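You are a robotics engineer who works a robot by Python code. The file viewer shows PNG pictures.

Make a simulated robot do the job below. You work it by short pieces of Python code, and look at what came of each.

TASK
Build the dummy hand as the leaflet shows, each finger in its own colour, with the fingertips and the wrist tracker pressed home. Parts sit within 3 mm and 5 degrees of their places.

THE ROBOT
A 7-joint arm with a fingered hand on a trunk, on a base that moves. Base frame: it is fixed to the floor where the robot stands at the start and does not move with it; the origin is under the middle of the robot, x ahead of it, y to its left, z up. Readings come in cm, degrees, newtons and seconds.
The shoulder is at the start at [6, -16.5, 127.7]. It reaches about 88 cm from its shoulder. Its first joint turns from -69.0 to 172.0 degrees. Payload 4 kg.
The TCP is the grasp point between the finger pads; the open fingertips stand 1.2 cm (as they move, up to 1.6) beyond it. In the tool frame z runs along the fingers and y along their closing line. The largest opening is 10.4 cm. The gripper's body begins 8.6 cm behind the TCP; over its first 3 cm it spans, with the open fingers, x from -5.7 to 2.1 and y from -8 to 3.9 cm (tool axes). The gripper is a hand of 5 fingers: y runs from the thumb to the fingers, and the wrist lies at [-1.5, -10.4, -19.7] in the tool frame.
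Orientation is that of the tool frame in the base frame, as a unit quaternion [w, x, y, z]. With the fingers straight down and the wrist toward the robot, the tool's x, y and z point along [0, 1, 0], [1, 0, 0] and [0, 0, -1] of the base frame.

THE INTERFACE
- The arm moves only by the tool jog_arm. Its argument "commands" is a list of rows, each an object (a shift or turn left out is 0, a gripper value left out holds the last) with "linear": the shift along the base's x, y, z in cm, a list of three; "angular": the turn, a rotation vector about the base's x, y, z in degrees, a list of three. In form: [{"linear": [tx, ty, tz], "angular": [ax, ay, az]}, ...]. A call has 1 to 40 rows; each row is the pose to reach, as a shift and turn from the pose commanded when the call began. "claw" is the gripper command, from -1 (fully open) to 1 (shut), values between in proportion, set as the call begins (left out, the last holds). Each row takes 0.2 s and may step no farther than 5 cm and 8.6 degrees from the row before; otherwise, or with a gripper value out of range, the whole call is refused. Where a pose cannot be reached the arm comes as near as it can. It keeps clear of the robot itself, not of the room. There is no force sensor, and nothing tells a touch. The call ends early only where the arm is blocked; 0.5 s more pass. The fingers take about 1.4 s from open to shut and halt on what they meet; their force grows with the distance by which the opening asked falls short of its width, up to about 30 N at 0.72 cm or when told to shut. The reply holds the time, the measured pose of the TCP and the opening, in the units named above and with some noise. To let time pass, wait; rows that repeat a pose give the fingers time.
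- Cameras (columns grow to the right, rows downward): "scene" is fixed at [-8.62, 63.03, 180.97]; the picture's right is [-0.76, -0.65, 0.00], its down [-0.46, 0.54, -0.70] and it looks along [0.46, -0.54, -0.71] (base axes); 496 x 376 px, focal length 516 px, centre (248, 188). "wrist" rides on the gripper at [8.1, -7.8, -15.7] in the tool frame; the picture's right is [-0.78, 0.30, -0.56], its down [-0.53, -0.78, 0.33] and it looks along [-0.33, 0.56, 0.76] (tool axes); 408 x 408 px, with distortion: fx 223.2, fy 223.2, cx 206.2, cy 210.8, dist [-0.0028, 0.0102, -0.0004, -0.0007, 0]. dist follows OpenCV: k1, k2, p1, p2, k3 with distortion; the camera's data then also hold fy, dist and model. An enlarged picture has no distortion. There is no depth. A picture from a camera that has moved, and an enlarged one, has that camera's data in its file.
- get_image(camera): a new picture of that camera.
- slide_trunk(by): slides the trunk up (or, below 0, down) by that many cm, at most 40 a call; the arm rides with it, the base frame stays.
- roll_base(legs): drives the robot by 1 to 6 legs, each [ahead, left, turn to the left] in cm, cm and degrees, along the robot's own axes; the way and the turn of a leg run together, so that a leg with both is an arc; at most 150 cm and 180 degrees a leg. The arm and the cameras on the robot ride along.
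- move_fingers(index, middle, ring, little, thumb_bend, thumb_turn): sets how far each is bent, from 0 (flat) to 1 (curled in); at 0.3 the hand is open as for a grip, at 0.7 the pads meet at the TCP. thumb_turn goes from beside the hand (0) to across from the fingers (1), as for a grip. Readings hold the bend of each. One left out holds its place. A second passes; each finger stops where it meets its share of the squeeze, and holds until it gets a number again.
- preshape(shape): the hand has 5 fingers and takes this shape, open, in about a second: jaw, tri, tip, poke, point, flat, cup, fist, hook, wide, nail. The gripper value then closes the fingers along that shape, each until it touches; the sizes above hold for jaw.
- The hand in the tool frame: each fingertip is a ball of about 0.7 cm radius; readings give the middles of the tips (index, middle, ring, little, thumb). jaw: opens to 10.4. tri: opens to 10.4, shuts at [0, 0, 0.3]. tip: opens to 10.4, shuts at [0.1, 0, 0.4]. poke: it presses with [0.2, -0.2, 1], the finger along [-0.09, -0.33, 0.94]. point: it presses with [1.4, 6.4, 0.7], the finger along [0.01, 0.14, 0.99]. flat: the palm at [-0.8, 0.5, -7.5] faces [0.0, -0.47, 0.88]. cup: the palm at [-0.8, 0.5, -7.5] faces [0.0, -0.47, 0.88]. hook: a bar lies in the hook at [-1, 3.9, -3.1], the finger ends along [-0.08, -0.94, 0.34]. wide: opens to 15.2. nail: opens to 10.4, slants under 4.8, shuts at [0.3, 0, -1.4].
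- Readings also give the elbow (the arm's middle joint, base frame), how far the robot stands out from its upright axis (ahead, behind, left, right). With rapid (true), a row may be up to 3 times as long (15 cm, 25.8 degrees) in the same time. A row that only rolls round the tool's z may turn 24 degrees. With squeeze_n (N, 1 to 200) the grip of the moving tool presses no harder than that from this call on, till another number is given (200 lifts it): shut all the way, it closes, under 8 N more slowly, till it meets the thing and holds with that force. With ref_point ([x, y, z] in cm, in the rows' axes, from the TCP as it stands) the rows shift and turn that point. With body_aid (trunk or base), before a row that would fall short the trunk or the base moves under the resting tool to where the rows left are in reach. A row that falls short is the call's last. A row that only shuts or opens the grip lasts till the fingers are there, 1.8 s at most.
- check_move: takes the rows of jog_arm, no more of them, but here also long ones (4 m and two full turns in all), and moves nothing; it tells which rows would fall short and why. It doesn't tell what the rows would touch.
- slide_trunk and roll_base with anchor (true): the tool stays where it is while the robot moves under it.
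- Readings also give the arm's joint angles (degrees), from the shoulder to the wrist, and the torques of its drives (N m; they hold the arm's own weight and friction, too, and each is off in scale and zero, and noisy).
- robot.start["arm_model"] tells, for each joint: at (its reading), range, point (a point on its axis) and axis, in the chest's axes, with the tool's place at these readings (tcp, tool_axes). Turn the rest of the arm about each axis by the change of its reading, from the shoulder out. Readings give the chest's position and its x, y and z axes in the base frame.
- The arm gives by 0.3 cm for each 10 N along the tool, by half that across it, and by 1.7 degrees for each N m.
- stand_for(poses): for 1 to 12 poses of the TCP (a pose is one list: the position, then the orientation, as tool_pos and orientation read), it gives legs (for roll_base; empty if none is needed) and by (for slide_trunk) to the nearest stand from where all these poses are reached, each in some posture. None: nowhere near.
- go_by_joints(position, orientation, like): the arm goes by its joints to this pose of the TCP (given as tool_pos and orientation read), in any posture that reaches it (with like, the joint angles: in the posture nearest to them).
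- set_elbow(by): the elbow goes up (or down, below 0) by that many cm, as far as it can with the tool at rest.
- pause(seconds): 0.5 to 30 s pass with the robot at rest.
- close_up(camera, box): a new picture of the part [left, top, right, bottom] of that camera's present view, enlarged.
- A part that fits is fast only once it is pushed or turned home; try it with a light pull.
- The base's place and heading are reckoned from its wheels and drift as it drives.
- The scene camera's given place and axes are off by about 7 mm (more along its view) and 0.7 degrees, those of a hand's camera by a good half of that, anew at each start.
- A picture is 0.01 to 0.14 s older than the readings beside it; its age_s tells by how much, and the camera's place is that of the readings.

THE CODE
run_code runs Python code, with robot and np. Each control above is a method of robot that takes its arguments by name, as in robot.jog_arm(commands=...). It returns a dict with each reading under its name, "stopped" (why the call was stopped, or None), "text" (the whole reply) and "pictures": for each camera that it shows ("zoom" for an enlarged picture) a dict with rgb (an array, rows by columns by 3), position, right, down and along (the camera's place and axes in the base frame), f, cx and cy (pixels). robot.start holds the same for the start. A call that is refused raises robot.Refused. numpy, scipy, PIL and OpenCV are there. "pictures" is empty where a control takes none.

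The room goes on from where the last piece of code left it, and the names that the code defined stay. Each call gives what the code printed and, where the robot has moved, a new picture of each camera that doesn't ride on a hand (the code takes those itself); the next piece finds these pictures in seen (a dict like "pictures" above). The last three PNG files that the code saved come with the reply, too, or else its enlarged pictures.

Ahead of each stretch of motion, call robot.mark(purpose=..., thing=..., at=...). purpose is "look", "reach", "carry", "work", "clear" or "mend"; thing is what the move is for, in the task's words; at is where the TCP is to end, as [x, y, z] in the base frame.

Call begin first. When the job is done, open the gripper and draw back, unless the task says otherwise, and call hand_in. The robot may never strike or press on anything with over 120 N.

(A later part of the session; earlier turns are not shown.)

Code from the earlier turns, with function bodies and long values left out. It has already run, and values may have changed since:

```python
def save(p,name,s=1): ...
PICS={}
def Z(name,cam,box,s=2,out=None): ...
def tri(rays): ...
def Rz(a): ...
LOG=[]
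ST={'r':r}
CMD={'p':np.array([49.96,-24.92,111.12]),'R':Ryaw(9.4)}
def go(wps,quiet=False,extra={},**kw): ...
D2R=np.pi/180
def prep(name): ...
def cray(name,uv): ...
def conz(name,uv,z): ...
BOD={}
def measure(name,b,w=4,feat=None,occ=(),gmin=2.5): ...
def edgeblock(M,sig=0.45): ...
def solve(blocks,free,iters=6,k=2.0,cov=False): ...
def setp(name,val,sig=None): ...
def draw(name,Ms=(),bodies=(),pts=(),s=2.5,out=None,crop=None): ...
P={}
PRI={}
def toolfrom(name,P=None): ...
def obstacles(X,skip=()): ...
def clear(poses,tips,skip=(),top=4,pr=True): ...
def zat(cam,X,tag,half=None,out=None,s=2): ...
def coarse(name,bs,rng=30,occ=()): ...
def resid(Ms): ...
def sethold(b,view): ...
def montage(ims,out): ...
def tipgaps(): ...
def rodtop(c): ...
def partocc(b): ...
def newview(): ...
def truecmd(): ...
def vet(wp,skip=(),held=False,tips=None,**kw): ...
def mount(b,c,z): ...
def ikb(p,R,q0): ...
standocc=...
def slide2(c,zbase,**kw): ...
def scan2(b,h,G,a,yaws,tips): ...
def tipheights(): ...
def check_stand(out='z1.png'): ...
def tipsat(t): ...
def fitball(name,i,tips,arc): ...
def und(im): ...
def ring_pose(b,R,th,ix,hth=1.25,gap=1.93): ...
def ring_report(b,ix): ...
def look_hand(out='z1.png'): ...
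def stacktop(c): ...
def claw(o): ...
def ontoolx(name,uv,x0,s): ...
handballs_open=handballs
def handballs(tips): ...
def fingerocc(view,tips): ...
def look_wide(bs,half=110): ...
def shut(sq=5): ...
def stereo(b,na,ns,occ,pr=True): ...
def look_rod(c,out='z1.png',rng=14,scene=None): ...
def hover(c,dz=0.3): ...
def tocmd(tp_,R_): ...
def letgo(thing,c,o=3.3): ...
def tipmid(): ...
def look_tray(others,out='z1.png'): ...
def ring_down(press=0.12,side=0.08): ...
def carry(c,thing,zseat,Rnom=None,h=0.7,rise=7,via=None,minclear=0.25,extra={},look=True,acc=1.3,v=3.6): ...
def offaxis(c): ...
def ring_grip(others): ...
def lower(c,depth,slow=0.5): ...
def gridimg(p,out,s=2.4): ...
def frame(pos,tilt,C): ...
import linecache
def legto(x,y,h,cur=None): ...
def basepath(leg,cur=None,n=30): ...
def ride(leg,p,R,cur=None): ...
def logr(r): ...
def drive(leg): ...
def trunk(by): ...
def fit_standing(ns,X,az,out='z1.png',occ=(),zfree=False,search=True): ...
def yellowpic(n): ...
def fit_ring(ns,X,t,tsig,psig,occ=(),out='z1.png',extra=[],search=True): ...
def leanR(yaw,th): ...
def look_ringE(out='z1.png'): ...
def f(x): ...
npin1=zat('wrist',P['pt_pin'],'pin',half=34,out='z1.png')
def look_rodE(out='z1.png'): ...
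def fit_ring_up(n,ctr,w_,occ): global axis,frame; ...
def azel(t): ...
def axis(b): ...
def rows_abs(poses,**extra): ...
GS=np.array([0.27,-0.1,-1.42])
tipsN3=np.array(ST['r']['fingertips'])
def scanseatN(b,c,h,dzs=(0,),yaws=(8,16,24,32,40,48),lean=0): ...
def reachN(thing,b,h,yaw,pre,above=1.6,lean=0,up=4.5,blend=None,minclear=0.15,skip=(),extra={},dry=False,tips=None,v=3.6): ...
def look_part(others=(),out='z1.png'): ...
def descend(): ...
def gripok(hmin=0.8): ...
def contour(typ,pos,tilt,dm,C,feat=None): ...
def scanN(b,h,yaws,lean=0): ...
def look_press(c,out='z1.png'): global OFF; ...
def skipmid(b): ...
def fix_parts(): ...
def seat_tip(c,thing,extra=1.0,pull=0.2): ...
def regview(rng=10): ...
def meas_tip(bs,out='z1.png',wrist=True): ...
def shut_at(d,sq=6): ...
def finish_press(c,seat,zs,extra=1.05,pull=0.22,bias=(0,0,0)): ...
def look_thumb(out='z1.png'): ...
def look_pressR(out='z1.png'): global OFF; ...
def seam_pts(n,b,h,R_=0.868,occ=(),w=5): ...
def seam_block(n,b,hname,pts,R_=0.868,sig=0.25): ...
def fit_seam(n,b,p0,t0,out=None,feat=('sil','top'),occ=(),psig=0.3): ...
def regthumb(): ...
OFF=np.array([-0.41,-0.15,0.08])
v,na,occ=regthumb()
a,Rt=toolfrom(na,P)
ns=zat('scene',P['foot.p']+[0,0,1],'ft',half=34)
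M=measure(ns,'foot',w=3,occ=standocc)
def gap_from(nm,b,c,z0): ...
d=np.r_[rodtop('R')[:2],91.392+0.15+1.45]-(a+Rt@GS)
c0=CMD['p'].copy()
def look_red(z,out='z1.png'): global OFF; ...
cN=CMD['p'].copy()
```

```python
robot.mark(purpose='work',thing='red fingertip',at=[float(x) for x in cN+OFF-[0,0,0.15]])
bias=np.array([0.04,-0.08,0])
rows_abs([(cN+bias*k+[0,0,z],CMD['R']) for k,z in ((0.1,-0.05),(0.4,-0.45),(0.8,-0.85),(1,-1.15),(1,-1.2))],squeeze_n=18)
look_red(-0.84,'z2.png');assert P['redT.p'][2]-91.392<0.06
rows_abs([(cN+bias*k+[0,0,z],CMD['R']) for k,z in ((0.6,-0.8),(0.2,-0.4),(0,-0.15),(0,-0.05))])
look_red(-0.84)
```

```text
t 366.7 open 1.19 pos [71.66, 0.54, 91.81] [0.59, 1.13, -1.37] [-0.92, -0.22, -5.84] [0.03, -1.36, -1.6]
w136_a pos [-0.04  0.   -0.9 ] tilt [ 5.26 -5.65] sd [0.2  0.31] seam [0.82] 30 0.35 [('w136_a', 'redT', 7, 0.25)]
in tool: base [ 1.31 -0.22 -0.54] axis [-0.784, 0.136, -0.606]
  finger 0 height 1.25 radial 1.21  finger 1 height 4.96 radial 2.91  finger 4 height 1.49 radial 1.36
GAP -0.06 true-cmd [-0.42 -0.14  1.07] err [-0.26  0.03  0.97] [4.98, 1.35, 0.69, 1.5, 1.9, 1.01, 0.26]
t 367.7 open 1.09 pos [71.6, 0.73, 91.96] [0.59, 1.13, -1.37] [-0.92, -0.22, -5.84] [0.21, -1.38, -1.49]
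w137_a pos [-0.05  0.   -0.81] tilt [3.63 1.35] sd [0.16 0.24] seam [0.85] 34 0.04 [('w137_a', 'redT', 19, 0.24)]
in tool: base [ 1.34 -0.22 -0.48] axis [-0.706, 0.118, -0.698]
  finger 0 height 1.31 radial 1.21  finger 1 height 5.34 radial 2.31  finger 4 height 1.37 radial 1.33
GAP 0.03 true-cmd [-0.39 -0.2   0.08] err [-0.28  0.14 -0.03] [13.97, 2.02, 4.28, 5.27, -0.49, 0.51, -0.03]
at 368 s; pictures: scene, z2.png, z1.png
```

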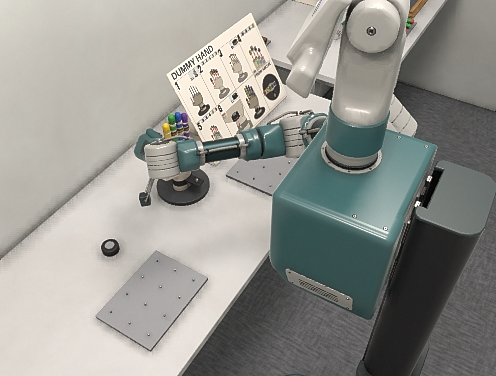

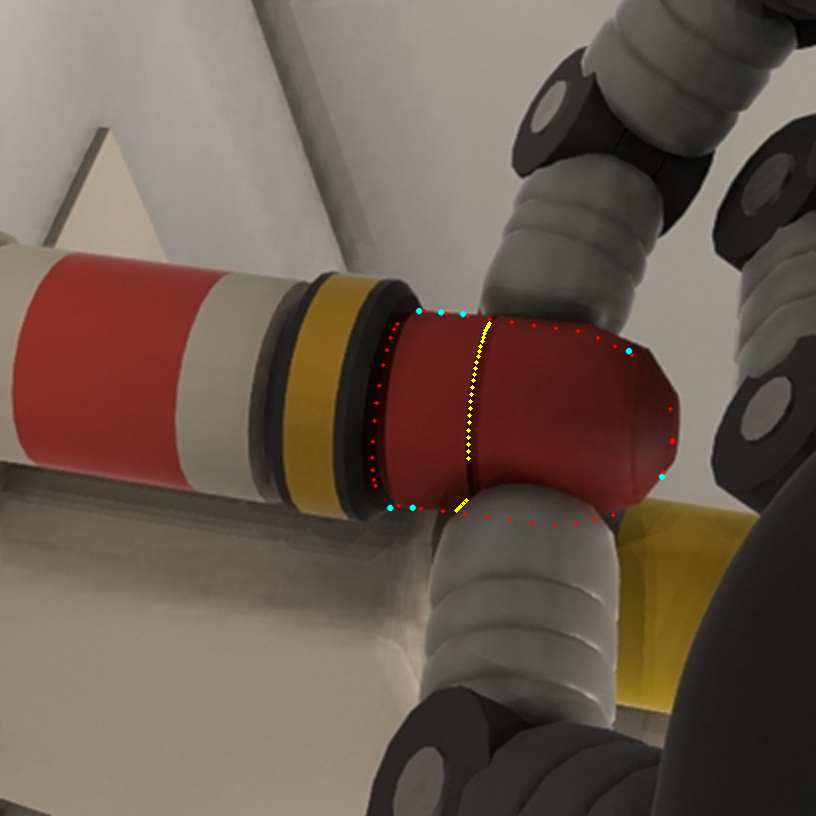

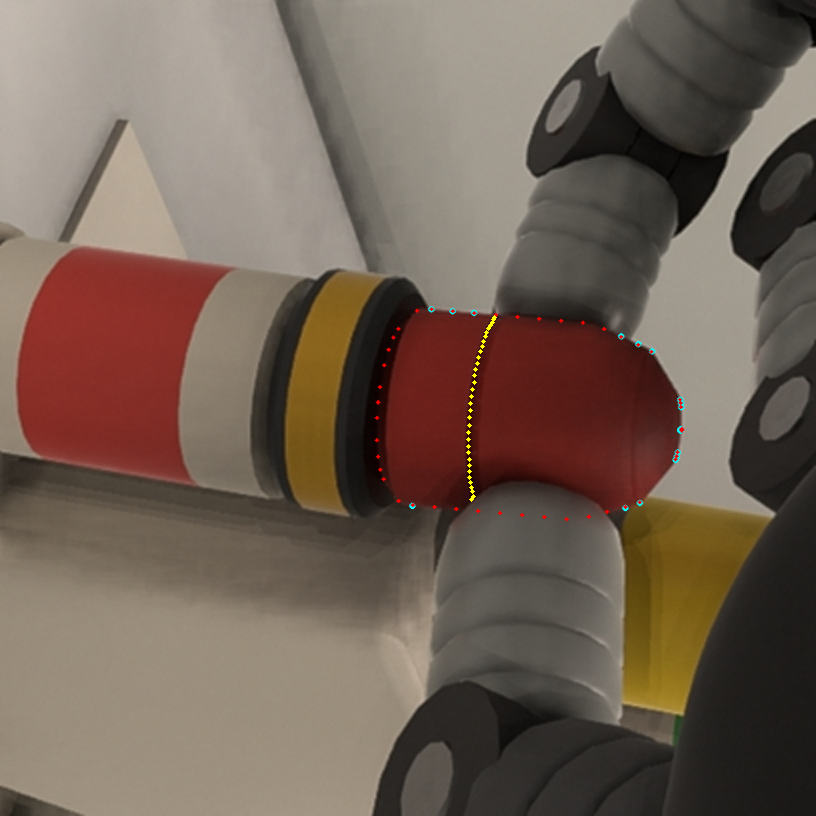

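```python
c0=CMD['p'].copy();d=np.array([-0.11,-0.03,-0.3])
rows_abs([(c0+d*k,CMD['R']) for k in (0.5,1,1)],squeeze_n=8)
look_red(-0.84)
```

```text
t 368.7 open 1.14 pos [71.52, 0.58, 91.79] [0.41, 1.22, -1.46] [-0.92, -0.22, -5.84] [0.12, -1.34, -1.62]
w138_a pos [-0.03 -0.01 -0.83] tilt [1.97 2.18] sd [0.17 0.26] seam [0.85] 34 0.07 [('w138_a', 'redT', 12, 0.1)]
in tool: base [ 1.22 -0.14 -0.46] axis [-0.694, 0.092, -0.714]
  finger 0 height 1.4 radial 1.24  finger 1 height 5.32 radial 2.29  finger 4 height 1.48 radial 1.34
GAP 0.01 true-cmd [-0.35 -0.1   0.28] err [-0.25  0.02  0.1 ] [11.34, 1.73, 3.41, 3.99, 0.01, 0.12, 0.03]
at 369 s; pictures: scene, z1.png
```

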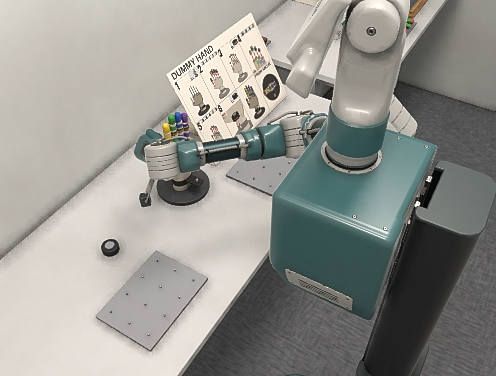

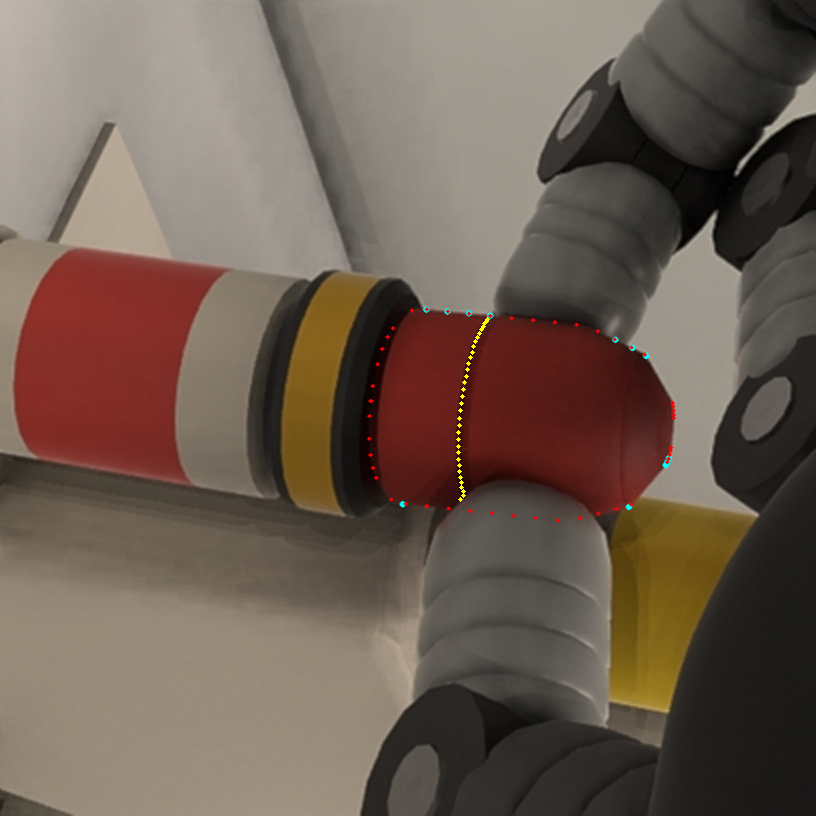

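```python
c0=CMD['p'].copy();d=np.array([-0.09,-0.1,0.05])
rows_abs([(c0+d*k,CMD['R']) for k in (0.6,1)])
look_red(-0.84)
```

```text
t 369.4 open 1.12 pos [71.48, 0.57, 91.81] [0.33, 1.26, -1.34] [-0.92, -0.22, -5.84] [0.06, -1.35, -1.52]
w139_a pos [-0.03  0.01 -0.83] tilt [0.78 1.26] sd [0.16 0.24] seam [0.85] 35 0.07 [('w139_a', 'redT', 17, 0.12)]
in tool: base [ 1.25 -0.1  -0.45] axis [-0.703, 0.07, -0.707]
  finger 0 height 1.37 radial 1.27  finger 1 height 5.33 radial 2.31  finger 4 height 1.5 radial 1.36
GAP 0.01 true-cmd [-0.3   0.    0.25] err [-0.2   0.11  0.07] [10.32, 3.64, 3.48, 4.09, -0.01, -0.69, -0.11]
at 369 s; pictures: scene, z1.png
```

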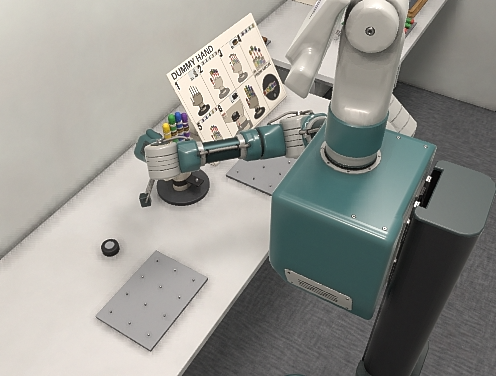

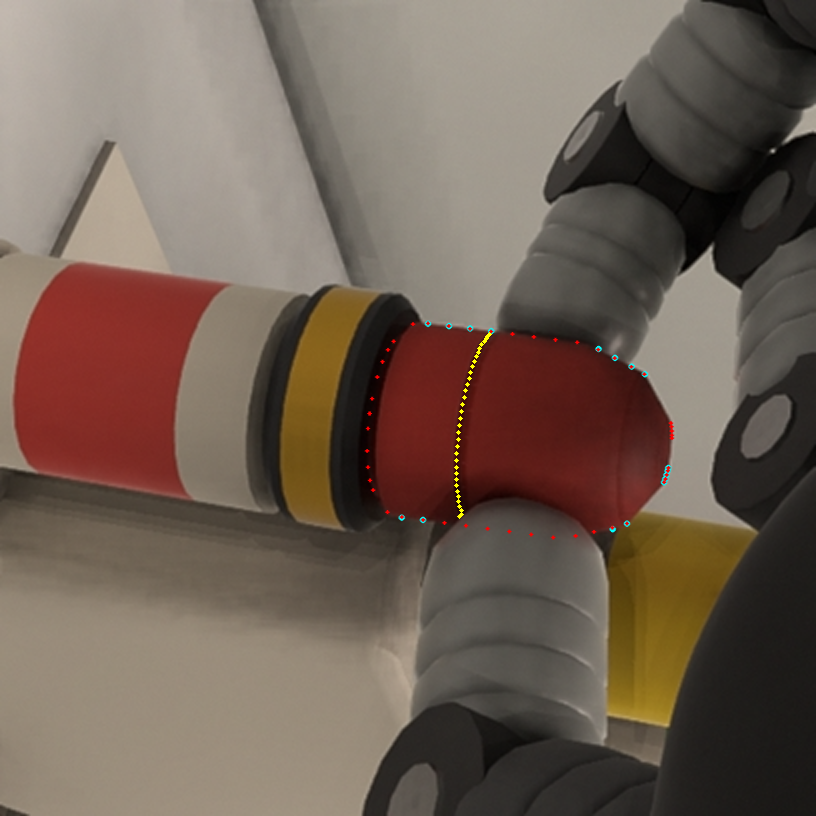

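```python
robot.mark(purpose='clear',thing='red fingertip',at=[float(x) for x in CMD['p']+[0,3,3]])
c0=CMD['p'].copy();rows_abs([(c0+[0.1,0.15,0.35],CMD['R'])]*4,claw=claw(3.2))
OFF=np.array([-0.42,-0.15,0.14]);v,na,occ=regthumb()
fit_seam(na,'redT',rodtop('R')+[0,0,-0.83],[0,0],occ=occ,out='z1.png',psig=[0.05,0.05,0.3]);print('GAP',P['redT.p'][2]-91.392);mount('redT','R',91.392)
npin2=zat('wrist',P['pt_pin'],'pin',half=34,out='z2.png')
npin3=zat('scene',P['pt_pin'],'pin',half=16,out='z3.png')
print(P['rodR.d'],BOD['rodR'],BOD['tracker'],P['tracker.d'],P['tracker.p'])
```

```text
t 370.6 open 3.29 pos [71.41, 0.69, 92.15] [0.25, 2.35, -1.48] [-0.82, -0.53, -5.06] [0.12, -2.36, -1.51]
w140_a pos [-0.05 -0.05 -0.82] tilt [0.8  4.32] sd [0.21 0.24] seam [0.9] 37 0.39 [('w140_a', 'redT', 34, 0.56)]
GAP 0.01693716850731164
[0.29 4.94 0.15 0.25] {'typ': 'rod', 'dims': 'rodR.d', 'z': None} {'typ': 'disc', 'dims': 'tracker.d', 'z': None} [2.18 2.04 0.19] [70.5  22.51 76.07]
at 371 s; pictures: scene, z1.png, z2.png, z3.png
```

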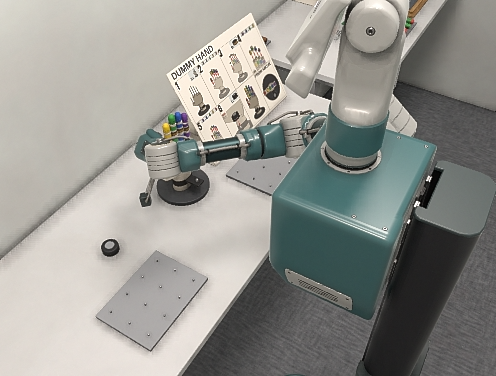

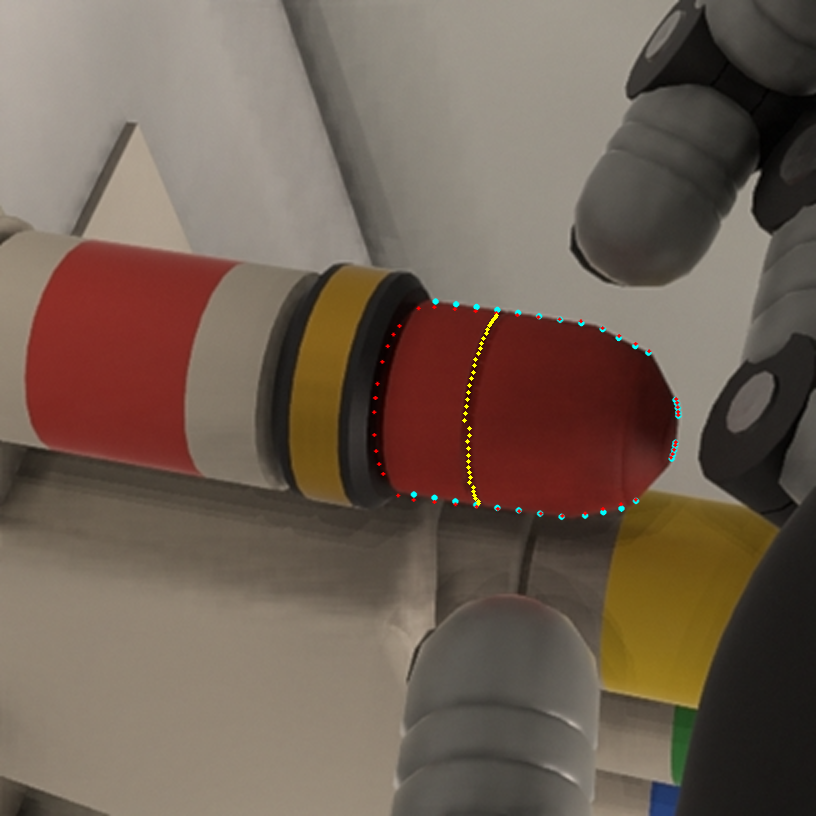

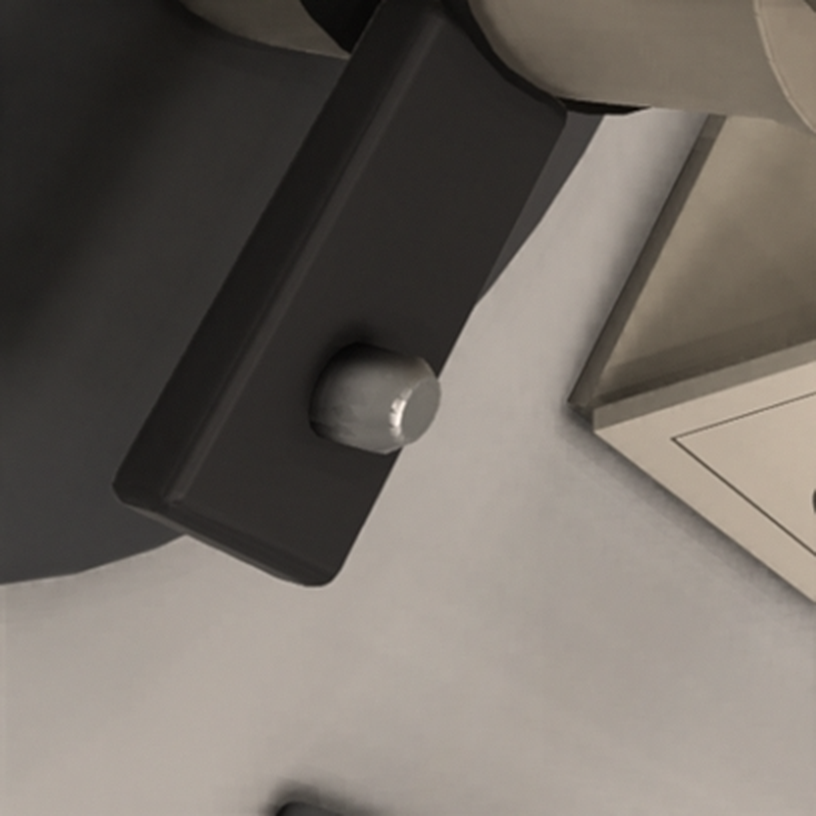

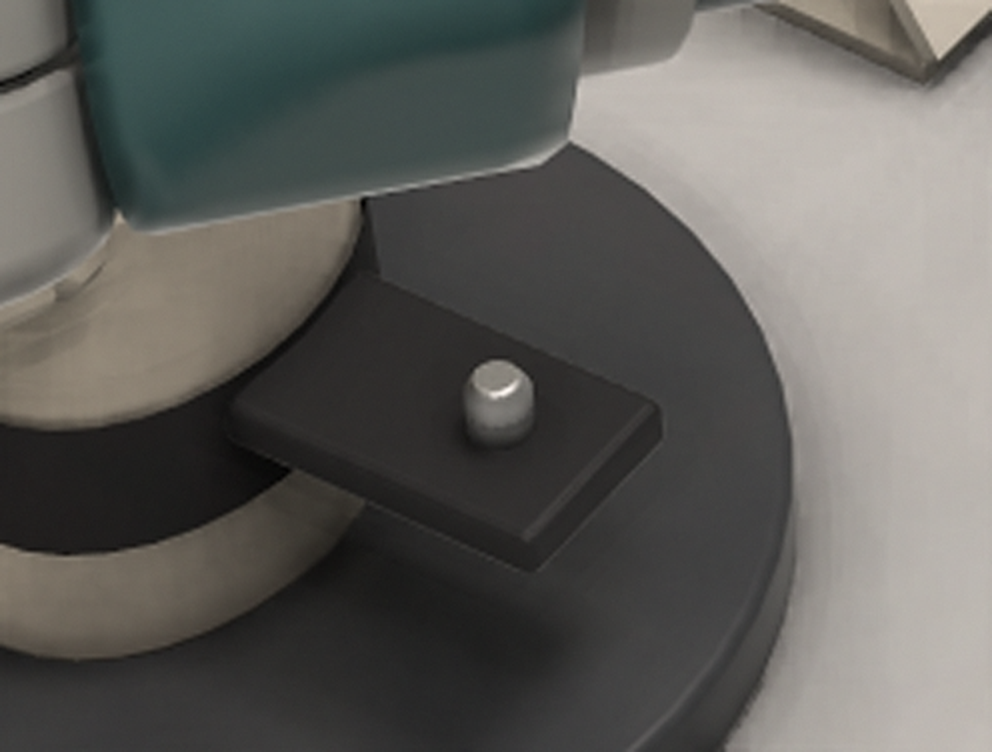

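```python
print(P['v_'+v],truecmd())
Ms=[measure(na,m,w=4,feat=('sil','b0','b1')) for m in ('redL','ringE')];print(resid(Ms))
for k in range(3):
    nh=zat('wrist',rodtop('R')+[0,0,0.0],'h',half=34)
    fit_seam(nh,'redT',rodtop('R')+[-0.05,0.08,-0.83],[0,0],occ=occ,out='z1.png',psig=0.3)
draw(na,Ms,s=1.6,out='z2.png')
mount('redT','R',91.392)
X,e=tri([cray(npin1,(415/2,414/2)),cray(npin2,(421/2,408/2)),cray(npin3,(497/2,378/2))]);print(X,e)
```

```text
[-0.12 -0.2   0.1  -0.02  0.03  0.  ] [-0.5  -0.16  0.11]
[('w140_a', 'redL', 48, 0.38), ('w140_a', 'ringE', 34, 0.28)]
w140_h pos [-0.07  0.08 -0.81] tilt [-0.13  0.91] sd [0.13 0.28] seam [0.86] 26 0.1 [('w140_h', 'redT', 34, 0.15)]
w140_h pos [-0.07  0.08 -0.81] tilt [-0.07  0.8 ] sd [0.14 0.29] seam [0.86] 25 0.08 [('w140_h', 'redT', 34, 0.13)]
w140_h pos [-0.07  0.08 -0.81] tilt [-0.11  0.83] sd [0.14 0.3 ] seam [0.86] 25 0.12 [('w140_h', 'redT', 34, 0.14)]
[67.01 -5.94 81.87] [0.008724141845635134, 0.022701028725830037, 0.02209067302000821]
at 371 s; pictures: z1.png, z2.png
```

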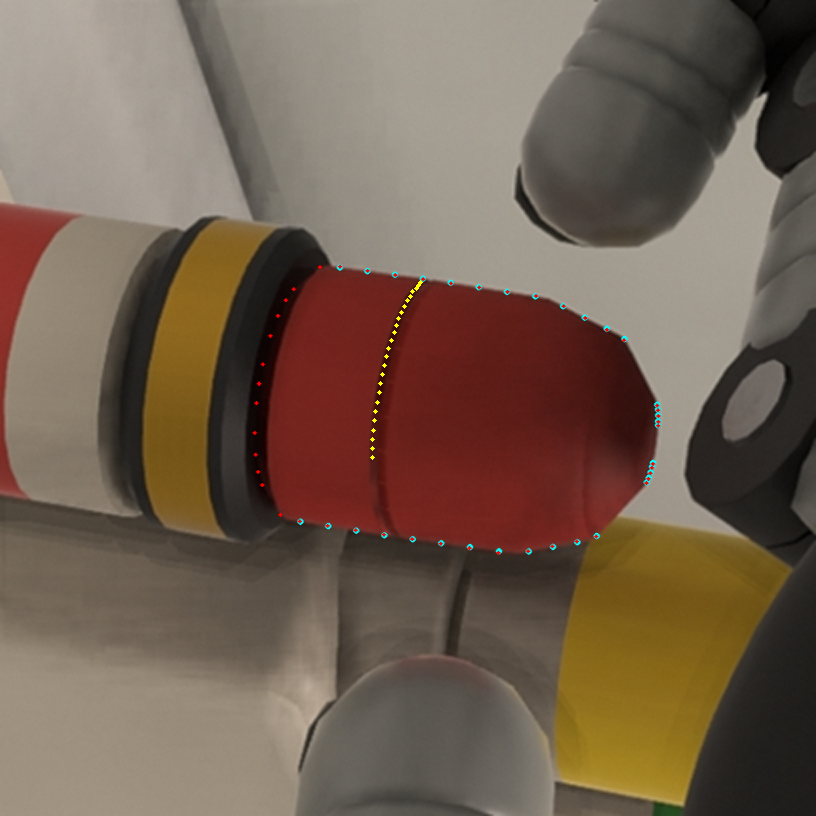

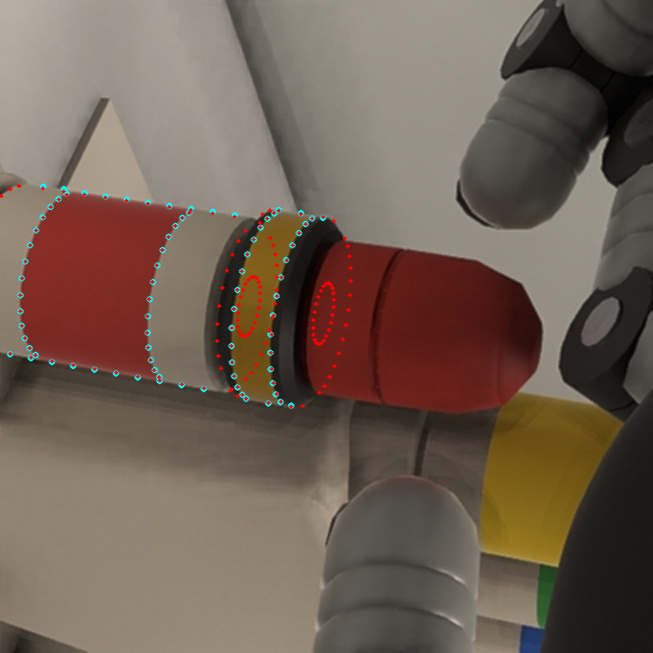

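```python
BOD['pin']=dict(typ='rod',dims='pin.d',z=None,off=True);setp('pin.p',[67.01,-5.94,81.07],[5,5,0.05]);setp('pin.d',[0.4,0.8,0.25,0.3],[0.1,0.2,0.1,0.1])
for w in (5,3,2):
    Ms=[measure(n,'pin',w=w) for n in (npin1,npin2,npin3)];solve([edgeblock(M) for M in Ms],['pin.p','pin.d'],iters=3)
print(P['pin.p'],P['pin.d'],resid(Ms))
def st(X):   # stand axes: u ahead, v left, from the pin
    d=Rz(-8)@(np.array(X)-[P['pin.p'][0],P['pin.p'][1],0]);return d
for nm,u1,u2,u3 in (('front-left top',(258,375),(170,500),(528,538)),('front-right top',(296,538),(330,578),(657,405))):
    X,e=tri([cray(npin1,np.array(u1)/2),cray(npin2,np.array(u2)/2),cray(npin3,np.array(u3)/2)]);print(nm,X,st(X),np.round(e,2))
X,e=tri([cray(npin1,np.array((335,415))/2),cray(npin2,np.array((311,415))/2)]);print('pin foot (near edge)',X,e)
Z('s_trk2','scene',[92,234,128,261],2,'z1.png')
ims=[draw(n,[M],s=1.1) for n,M in zip((npin1,npin2),Ms)];montage(ims,'z2.png')
Z('tmp','scene',[218,100,290,155],2,'z3.png')
```

```text
[66.99 -5.92 81.1 ] [0.39 0.81 0.26 0.18] [('w74_pin', 'pin', 63, 0.14), ('w140_pin', 'pin', 61, 0.15), ('s140_pin', 'pin', 63, 0.29)]
front-left top [65.54 -4.79 81.06] [-1.28  1.32 81.06] [0.03 0.01 0.03]
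front-right top [65.91 -7.35 81.02] [-1.27 -1.27 81.02] [0.03 0.   0.03]
pin foot (near edge) [66.77 -6.09 80.94] [0.07685132960404248, 0.07685132960406069]
at 371 s; pictures: z1.png, z2.png, z3.png
```

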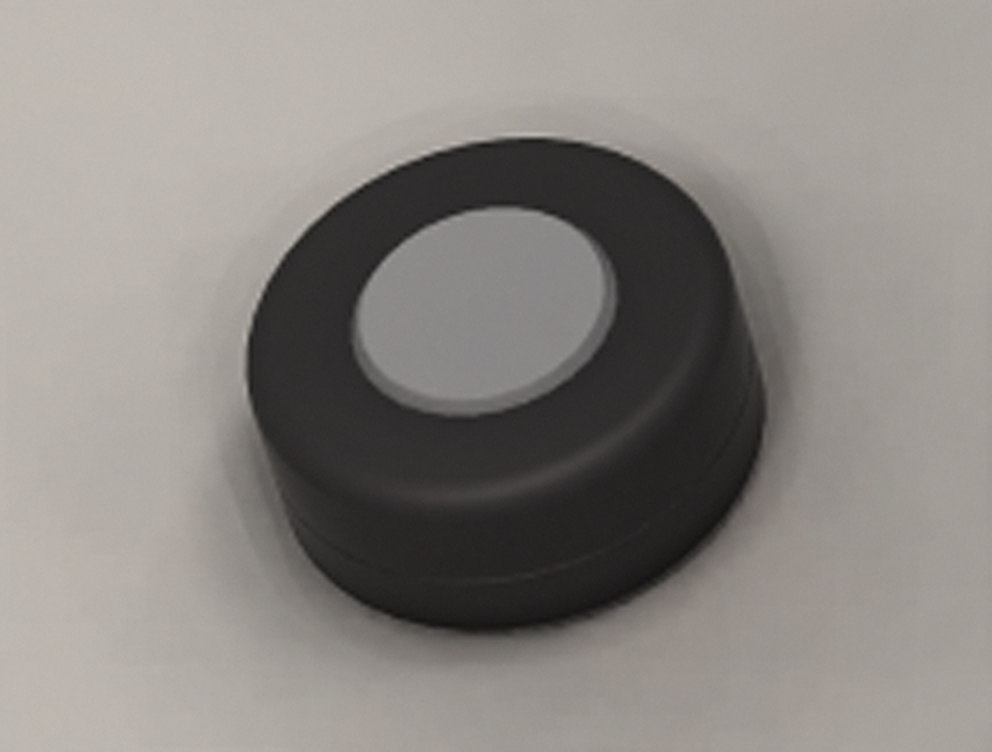

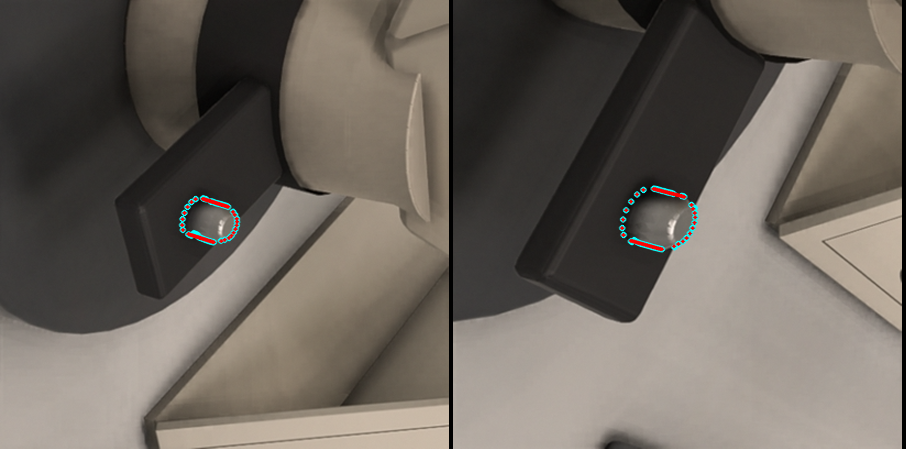

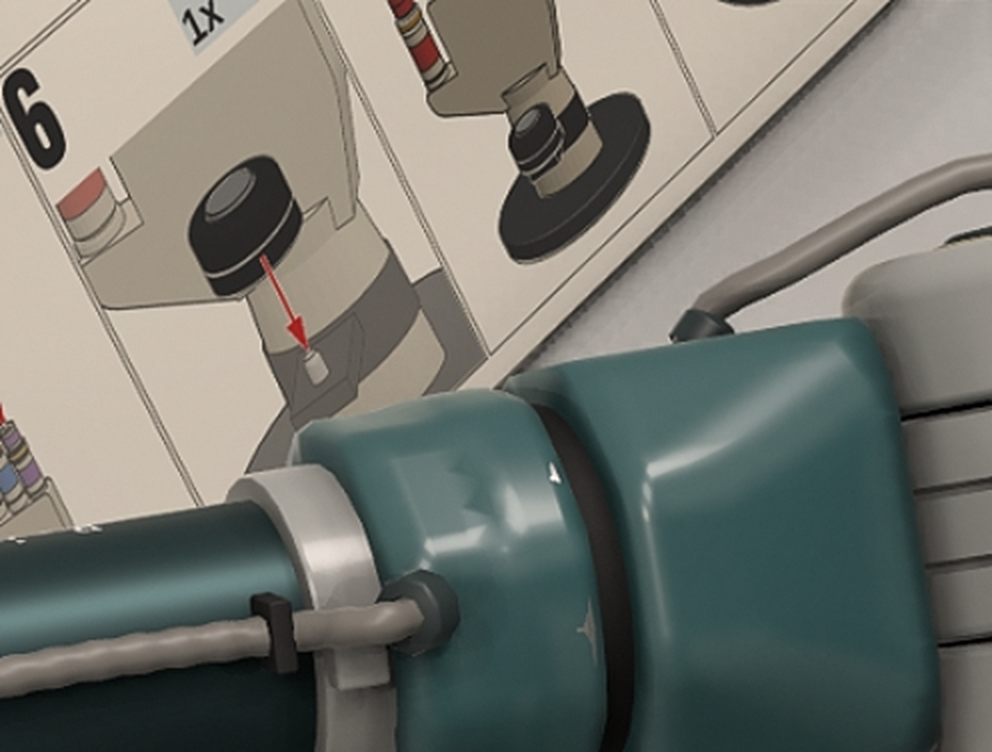

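```python
last=None
for l in LOG:
    key=(l.get('shape'),round(l['opening']*2)/2)
    if key!=last and l['time']<135: print(l['time'],l.get('shape'),l['opening'],l['bend'],l['fingertips'][0],l['fingertips'][1],l['fingertips'][4]);last=key
print([k for k in obstacles(np.zeros((1,3)))])
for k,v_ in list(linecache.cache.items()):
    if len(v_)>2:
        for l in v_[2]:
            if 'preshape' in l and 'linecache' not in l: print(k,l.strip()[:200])
```

```text
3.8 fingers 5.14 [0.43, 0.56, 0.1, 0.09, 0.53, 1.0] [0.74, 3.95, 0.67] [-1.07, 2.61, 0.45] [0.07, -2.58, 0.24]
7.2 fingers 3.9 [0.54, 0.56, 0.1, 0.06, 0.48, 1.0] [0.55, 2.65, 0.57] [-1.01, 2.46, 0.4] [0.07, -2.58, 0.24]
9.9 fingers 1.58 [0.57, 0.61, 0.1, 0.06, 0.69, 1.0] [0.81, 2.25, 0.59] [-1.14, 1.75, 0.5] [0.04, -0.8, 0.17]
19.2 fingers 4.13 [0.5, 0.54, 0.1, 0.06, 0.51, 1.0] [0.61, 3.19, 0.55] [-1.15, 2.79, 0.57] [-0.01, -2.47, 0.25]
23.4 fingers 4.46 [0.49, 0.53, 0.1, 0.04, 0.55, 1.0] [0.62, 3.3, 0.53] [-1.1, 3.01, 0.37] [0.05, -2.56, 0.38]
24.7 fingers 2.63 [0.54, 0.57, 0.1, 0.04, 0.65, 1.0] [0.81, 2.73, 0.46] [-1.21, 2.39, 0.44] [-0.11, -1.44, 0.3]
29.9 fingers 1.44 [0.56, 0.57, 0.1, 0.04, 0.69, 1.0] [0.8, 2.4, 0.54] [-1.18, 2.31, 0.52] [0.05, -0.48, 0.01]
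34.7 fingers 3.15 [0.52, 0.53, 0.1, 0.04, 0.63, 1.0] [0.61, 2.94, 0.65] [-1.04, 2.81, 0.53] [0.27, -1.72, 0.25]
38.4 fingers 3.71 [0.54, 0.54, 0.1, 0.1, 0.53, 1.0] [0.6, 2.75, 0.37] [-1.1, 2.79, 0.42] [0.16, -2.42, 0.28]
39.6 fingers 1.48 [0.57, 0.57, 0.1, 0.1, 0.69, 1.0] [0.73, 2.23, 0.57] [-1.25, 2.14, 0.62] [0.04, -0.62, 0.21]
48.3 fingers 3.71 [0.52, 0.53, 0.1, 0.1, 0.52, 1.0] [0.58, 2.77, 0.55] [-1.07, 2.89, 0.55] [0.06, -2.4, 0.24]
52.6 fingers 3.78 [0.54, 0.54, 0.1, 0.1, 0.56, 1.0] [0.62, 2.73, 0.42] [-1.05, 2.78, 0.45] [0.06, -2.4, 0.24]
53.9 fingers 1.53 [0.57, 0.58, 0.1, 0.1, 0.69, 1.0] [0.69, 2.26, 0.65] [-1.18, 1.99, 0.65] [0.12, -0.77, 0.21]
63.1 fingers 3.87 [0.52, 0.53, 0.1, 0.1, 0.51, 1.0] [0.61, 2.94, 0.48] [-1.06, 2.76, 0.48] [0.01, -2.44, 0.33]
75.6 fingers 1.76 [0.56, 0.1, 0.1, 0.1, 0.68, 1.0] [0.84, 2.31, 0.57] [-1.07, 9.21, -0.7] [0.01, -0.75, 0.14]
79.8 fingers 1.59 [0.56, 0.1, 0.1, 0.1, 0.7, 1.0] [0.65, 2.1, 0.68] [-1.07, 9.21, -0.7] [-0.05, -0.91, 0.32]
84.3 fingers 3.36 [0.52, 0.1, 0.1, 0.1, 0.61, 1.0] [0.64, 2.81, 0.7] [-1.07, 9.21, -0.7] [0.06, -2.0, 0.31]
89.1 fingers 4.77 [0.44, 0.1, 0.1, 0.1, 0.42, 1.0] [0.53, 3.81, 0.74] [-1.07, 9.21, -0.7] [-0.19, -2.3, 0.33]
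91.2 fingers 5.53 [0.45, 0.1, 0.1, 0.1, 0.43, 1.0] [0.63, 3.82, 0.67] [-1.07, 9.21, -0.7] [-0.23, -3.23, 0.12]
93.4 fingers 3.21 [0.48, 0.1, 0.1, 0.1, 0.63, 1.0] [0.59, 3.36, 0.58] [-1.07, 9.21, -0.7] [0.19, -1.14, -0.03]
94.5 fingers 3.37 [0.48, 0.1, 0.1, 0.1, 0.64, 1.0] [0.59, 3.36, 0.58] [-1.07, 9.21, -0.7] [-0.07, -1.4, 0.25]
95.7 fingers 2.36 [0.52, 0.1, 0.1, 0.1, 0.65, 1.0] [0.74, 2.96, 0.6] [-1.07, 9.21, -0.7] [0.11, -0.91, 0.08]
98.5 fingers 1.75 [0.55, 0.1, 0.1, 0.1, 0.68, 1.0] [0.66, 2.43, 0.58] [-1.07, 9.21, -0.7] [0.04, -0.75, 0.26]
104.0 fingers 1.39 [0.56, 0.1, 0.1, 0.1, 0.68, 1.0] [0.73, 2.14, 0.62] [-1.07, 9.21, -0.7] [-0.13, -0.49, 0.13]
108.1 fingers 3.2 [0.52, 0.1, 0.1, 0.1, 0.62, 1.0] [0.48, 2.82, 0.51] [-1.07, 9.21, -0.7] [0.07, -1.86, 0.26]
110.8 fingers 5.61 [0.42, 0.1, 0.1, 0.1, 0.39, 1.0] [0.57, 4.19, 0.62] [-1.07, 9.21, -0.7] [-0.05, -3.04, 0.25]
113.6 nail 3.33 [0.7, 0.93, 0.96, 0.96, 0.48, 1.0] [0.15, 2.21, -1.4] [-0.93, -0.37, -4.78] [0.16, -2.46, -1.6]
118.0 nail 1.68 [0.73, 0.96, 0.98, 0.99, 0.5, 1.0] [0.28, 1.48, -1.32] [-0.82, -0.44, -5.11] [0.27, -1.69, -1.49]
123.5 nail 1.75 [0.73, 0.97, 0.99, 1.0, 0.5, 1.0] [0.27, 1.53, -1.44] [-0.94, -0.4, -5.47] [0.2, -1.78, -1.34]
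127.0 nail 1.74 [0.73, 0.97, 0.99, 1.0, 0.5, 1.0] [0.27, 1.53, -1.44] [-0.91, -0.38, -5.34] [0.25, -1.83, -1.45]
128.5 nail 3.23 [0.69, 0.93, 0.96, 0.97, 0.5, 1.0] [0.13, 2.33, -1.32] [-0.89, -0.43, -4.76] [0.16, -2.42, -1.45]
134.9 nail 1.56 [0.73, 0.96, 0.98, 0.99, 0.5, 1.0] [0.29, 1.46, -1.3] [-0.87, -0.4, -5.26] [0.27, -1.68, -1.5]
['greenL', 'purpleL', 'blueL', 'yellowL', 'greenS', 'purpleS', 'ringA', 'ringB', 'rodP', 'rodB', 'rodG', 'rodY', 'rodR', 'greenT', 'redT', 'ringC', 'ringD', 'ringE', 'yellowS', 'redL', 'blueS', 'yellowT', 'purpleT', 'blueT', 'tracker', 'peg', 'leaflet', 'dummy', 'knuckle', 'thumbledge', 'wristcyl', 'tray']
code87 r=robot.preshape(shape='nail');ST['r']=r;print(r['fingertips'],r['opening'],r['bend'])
at 371 s; pictures: none, as the robot has not moved
```

```python
_hb=handballs if '_hb' not in globals() else _hb
def handballs(tips):
    t=np.array(tips,float)
    if t[1][2]>-3.5 or t[0][2]<-0.7: return _hb(tips)
    c1,r1,l1=handballs_open(t);c2,r2,l2=_hb(t)
    k1=[i for i,l in enumerate(l1) if l in('index','thumb')];k2=[i for i,l in enumerate(l2) if l not in('index','thumb')]
    return np.r_[c1[k1],c2[k2]],np.r_[r1[k1],r2[k2]],[l1[i] for i in k1]+[l2[i] for i in k2]
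tipsT=np.array([[0.5,3.7,0.5],[-0.85,-0.35,-4.8],[-2.5,-0.7,-5.6],[-3.6,-0.8,-6.3],[0.0,-3.7,0.25]])
GT=np.array([0.25,0.0,0.35]);LEAN=32
pinb=P['pin.p'].copy();pint=pinb+[0,0,P['pin.d'][1]]
q0=np.array(ST['r']['joint angles'])
for y in (85,98,110):
    R=leanR(y,LEAN);tp=pinb+[0,0,1.15]-R@GT
    print(y,clear([(tp+[0,0,k],R) for k in (-0.3,0,1,2,4)],tipsT,skip=('tracker',),pr=False)[:4],ikb(tp,R,[10,40,-10,95,50,-60,-60])[0].round(0))
for y in (30,50,70,90):
    R=leanR(y,LEAN);tp=P['tracker.p']+[0,0,1.15]-R@GT
    print(y,clear([(tp+[0,0,k],R) for k in (0,1,2,4)],tipsT,skip=('tracker',),pr=False)[:3],ikb(tp,R,[25,20,-40,80,20,-60,-20])[0].round(0))
print(conz('s_trk2',(242,155),76.07+2.14),P['tracker.p'])
```

```text
85 [('dummy', (1.56, 'little')), ('knuckle', (1.87, 'little')), ('greenL', (1.93, 'little')), ('wristcyl', (2.43, 'index'))] [  6.  48. -16.  91.  79. -45. -89.]
98 [('dummy', (1.83, 'little')), ('knuckle', (2.13, 'little')), ('greenL', (2.19, 'little')), ('blueL', (2.65, 'little'))] [   9.   45.  -13.   84.   87.  -57. -108.]
110 [('dummy', (2.09, 'little')), ('wristcyl', (2.24, 'thumb')), ('knuckle', (2.41, 'thumb')), ('greenL', (2.48, 'little'))] [  15.   45.  -16.   77.   93.  -67. -121.]
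30 [('tray', (-0.84, 'index')), ('peg', (6.55, 'camera')), ('thumbledge', (17.14, 'thumb'))] [ 39.  10. -66.  68.  -7. -67.  35.]
50 [('tray', (-0.84, 'index')), ('peg', (6.66, 'camera')), ('thumbledge', (15.61, 'thumb'))] [ 35.  16. -62.  75.  -2. -52.  15.]
70 [('tray', (-0.84, 'index')), ('peg', (6.55, 'camera')), ('thumbledge', (14.42, 'thumb'))] [ 34.  21. -58.  77.  17. -39. -15.]
90 [('tray', (-0.84, 'index')), ('peg', (6.76, 'camera')), ('thumbledge', (13.53, 'bracket'))] [ 36.  24. -57.  73.  51. -33. -57.]
[70.47 22.52 78.21] [70.5  22.51 76.07]
at 371 s; pictures: none, as the robot has not moved
```

```python
c0=CMD['p'].copy();back=-CMD['R'][:,2]
Rk=leanR(65,LEAN);Xk=P['tracker.p']+[0,0,1.15];tpk=Xk-Rk@GT;OFFP=np.array([-0.33,-0.3,0.12])
wp=[(c0+back*5,None),(tpk-OFFP+[0,-2,8],Rk),(tpk-OFFP+[0,0,4.5],Rk)]
kw=dict(blend=[2.5,3],vend=(1.0,1.2))
m,ok=vet(wp,skip=('tray','redT','rodR'),**kw);assert m>0.6 and ok
robot.mark(purpose='reach',thing='wrist tracker',at=[float(x) for x in tpk])
go(wp,**kw);OFF=OFFP.copy()
r=robot.preshape(shape='tip');logr(r)
v=newview();n=zat('wrist',P['tracker.p']+[0,0,1],'a',half=50);save(PICS[n],'z1.png',2);save(PICS[v+'_full'],'z2.png',2)
```

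```text
clear [('yellowS', (1.3, 'little')), ('yellowT', (1.3, 'little')), ('ringD', (1.46, 'ring')), ('ringE', (1.57, 'thumb')), ('yellowL', (1.79, 'ring'))]
13 every row is in reach
t 373.7 rows 13 pos [70.52, 22.81, 82.07] err [-0.33  0.01  0.04] rerr [0.69 0.1  0.07] q [40.8, 24.1, -66.2, 83.6, 14.2, -46.3, 0.6] trunk [-77.1, 13.9] 
   tips [[0.27, 2.21, -1.34], [-0.84, -0.39, -4.68], [-2.56, -0.68, -5.46], [-3.61, -0.8, -6.27], [0.12, -2.36, -1.51]] [0.69, 0.93, 0.95, 0.96, 0.5, 1.0]
time: 374.6
tool_pos: [70.52, 22.82, 82.09]
orientation: [0.267, 0.209, 0.939, -0.054]
opening: 10.12
shape: tip
bend: [0.31, 0.93, 0.95, 0.96, 0.32, 0.97]
fingertips: [[-0.06, 5.79, 0.37], [-0.84, -0.39, -4.68], [-2.56, -0.68, -5.46], [-3.61, -0.8, -6.27], [0.14, -5.9, 0.1]]
joint angles: [40.8, 24.1, -66.2, 83.6, 14.2, -46.3, 0.6]
joint torques: [14.38, 0.89, 4.67, 5.18, -0.27, 0.52, -0.09]
elbow: [41.22, -10.17, 103.84]
trunk travel left (down, up): [-77.1, 13.9]
robot x, y, heading: [9.76, 13.26, 9.9]
stands out: [66.4, 24.0, 24.0, 36.7]
chest position: [9.75, 13.31, 127.62]
chest axes: [[0.9851, 0.1722, -0.0026], [-0.1722, 0.9851, 0.0017], [0.0028, -0.0013, 1.0]]
at 375 s; pictures: scene, z1.png, z2.png
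```

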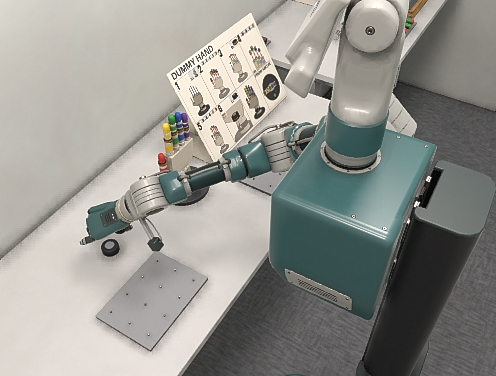

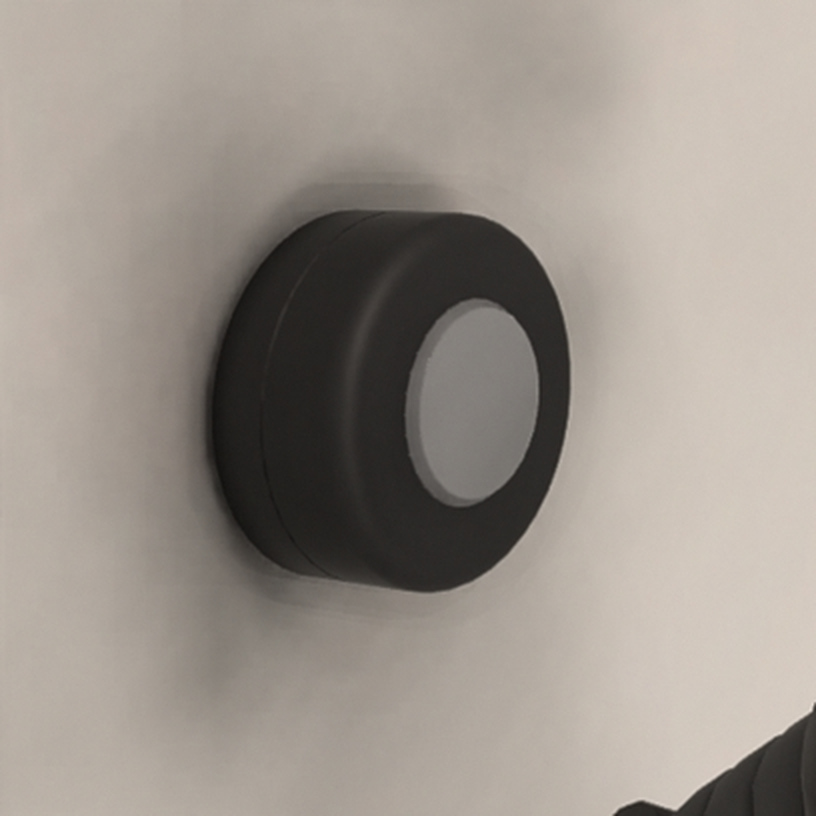

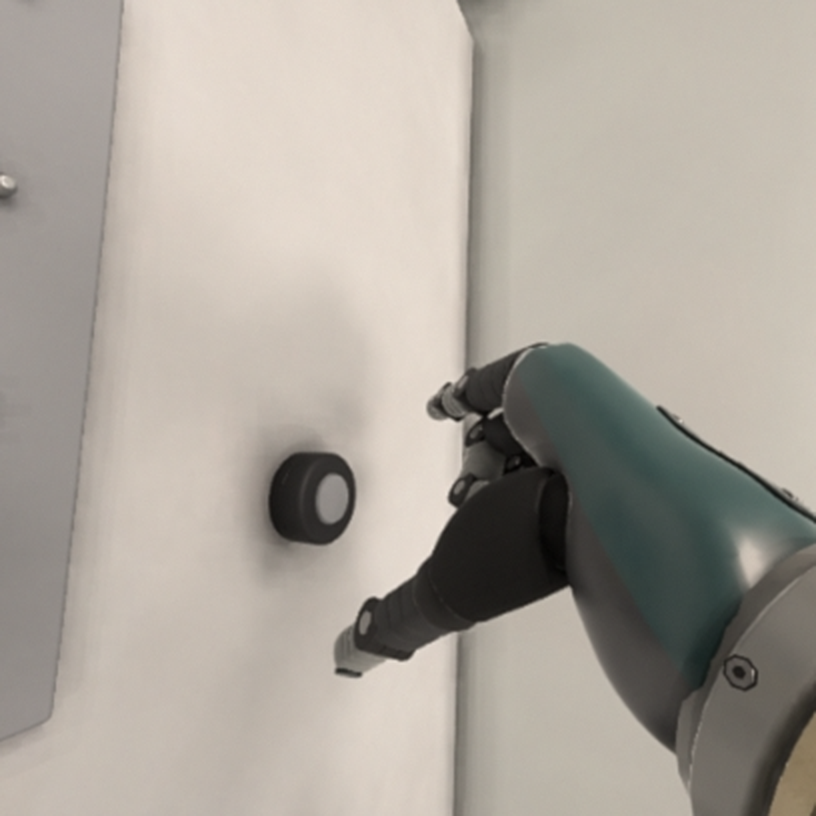

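```python
_c3=contour if '_c3' not in globals() else _c3
def contour(typ,pos,tilt,dm,C,feat=None):
    if typ!='trk': return _c3(typ,pos,tilt,dm,C,feat)
    R_,H,cb,ct,rd,hd,rb=dm;a,e1,e2,D,da=frame(pos,tilt,C);S=[]
    el=max(da-H,0.5)/D
    for ph in np.linspace(8,78,8)*D2R:
        al=-np.arctan(np.cos(ph)*D/max(da,0.5));S.append((R_-cb+cb*np.cos(al),cb+cb*np.sin(al),al,'bot'))
    for k in (0.15,0.4,0.6,0.85): S.append((R_,cb+(H-ct-cb)*k,0,'sil'))
    for ph in np.linspace(8,78,9)*D2R:
        al=np.arctan(np.cos(ph)/el);S.append((R_-ct+ct*np.cos(al),H-ct+ct*np.sin(al),al,'top'))
    X=[];T=[];lab=[]
    for r_,z,al,l in S:
        if feat is not None and l not in feat: continue
        cs=np.clip((r_-np.tan(al)*(da-z))/D,-1,1);sn=np.sqrt(1-cs*cs)
        for sg in (1,-1):
            e=cs*e1+sg*sn*e2;x=pos+r_*e+z*a;nn=np.cos(al)*e+np.sin(al)*a;t=np.cross(nn,C-x)
            X.append(x);T.append(t/np.linalg.norm(t));lab.append(l)
    if feat is None or 'disc' in feat:
        for r_,z,phs in ((rd,H+hd,np.linspace(110,250,11)),(rb,H,np.linspace(-75,75,11))):
            for ph in phs*D2R:
                X.append(pos+z*a+r_*(np.cos(ph)*e1+np.sin(ph)*e2));T.append(-np.sin(ph)*e1+np.cos(ph)*e2);lab.append('disc')
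    return np.array(X),np.array(T),np.array(lab)
BOD['tracker'].update(typ='trk',dims='trk.d');setp('trk.d',[2.19,2.0,0.25,0.35,1.13,0.08,1.19],[0.05,0.1,0.1,0.1,0.1,0.05,0.1])
setp('tracker.p',[70.5,22.51,76.07],[1,1,0.01]);P.pop('tracker.t',None)
ns=zat('scene',P['tracker.p']+[0,0,1],'a',half=31);vn='v_'+v;occ=fingerocc(v,ST['r']['fingertips'])
d=coarse(n,['tracker'],25,occ);P[vn]=P[vn]-np.r_[d,0,0,0]
for w in (6,4,2,2):
    Ms=[measure(n,'tracker',w=w,occ=occ),measure(ns,'tracker',w=min(w,3),occ=occ),measure('s_trk2','tracker',w=min(2*w,6))]
    sd=solve([edgeblock(M,0.45 if M['name']!='s_trk2' else 1.2) for M in Ms],[vn,'tracker.p','trk.d'],iters=4)
print(P['trk.d'].round(3),P['tracker.p'],P[vn],sd[vn],resid(Ms),truecmd())
montage([draw(n,[Ms[0]],s=1.5),draw('s_trk2',[Ms[2]],s=1.5)],'z1.png');check_stand('z2.png')
```

```text
[2.19 1.95 0.09 0.34 1.11 0.12 1.19] [70.6  22.46 76.07] [ 0.12 -0.47  0.02 -0.07 -0.03 -0.04] [0.04 0.04 0.04 0.08 0.09 0.1 ] [('w141_a', 'tracker', 64, 0.09), ('s141_a', 'tracker', 64, 0.06), ('s_trk2', 'tracker', 64, 0.27)] [-0.32 -0.38  0.11]
[('greenL', 28, 0.1), ('purpleL', 28, 0.11), ('blueL', 28, 0.12), ('yellowL', 48, 0.21), ('greenS', 31, 0.14), ('purpleS', 29, 0.25), ('ringA', 21, 0.07), ('ringB', 20, 0.16), ('greenT', 32, 0.09), ('redT', 34, 0.28), ('ringC', 23, 0.1), ('ringD', 34, 0.16), ('ringE', 34, 0.25), ('yellowS', 48, 0.24), ('redL', 46, 0.22), ('blueS', 32, 0.15), ('yellowT', 34, 0.07), ('purpleT', 21, 0.07), ('blueT', 23, 0.11)]
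at 375 s; pictures: z1.png, z2.png
```

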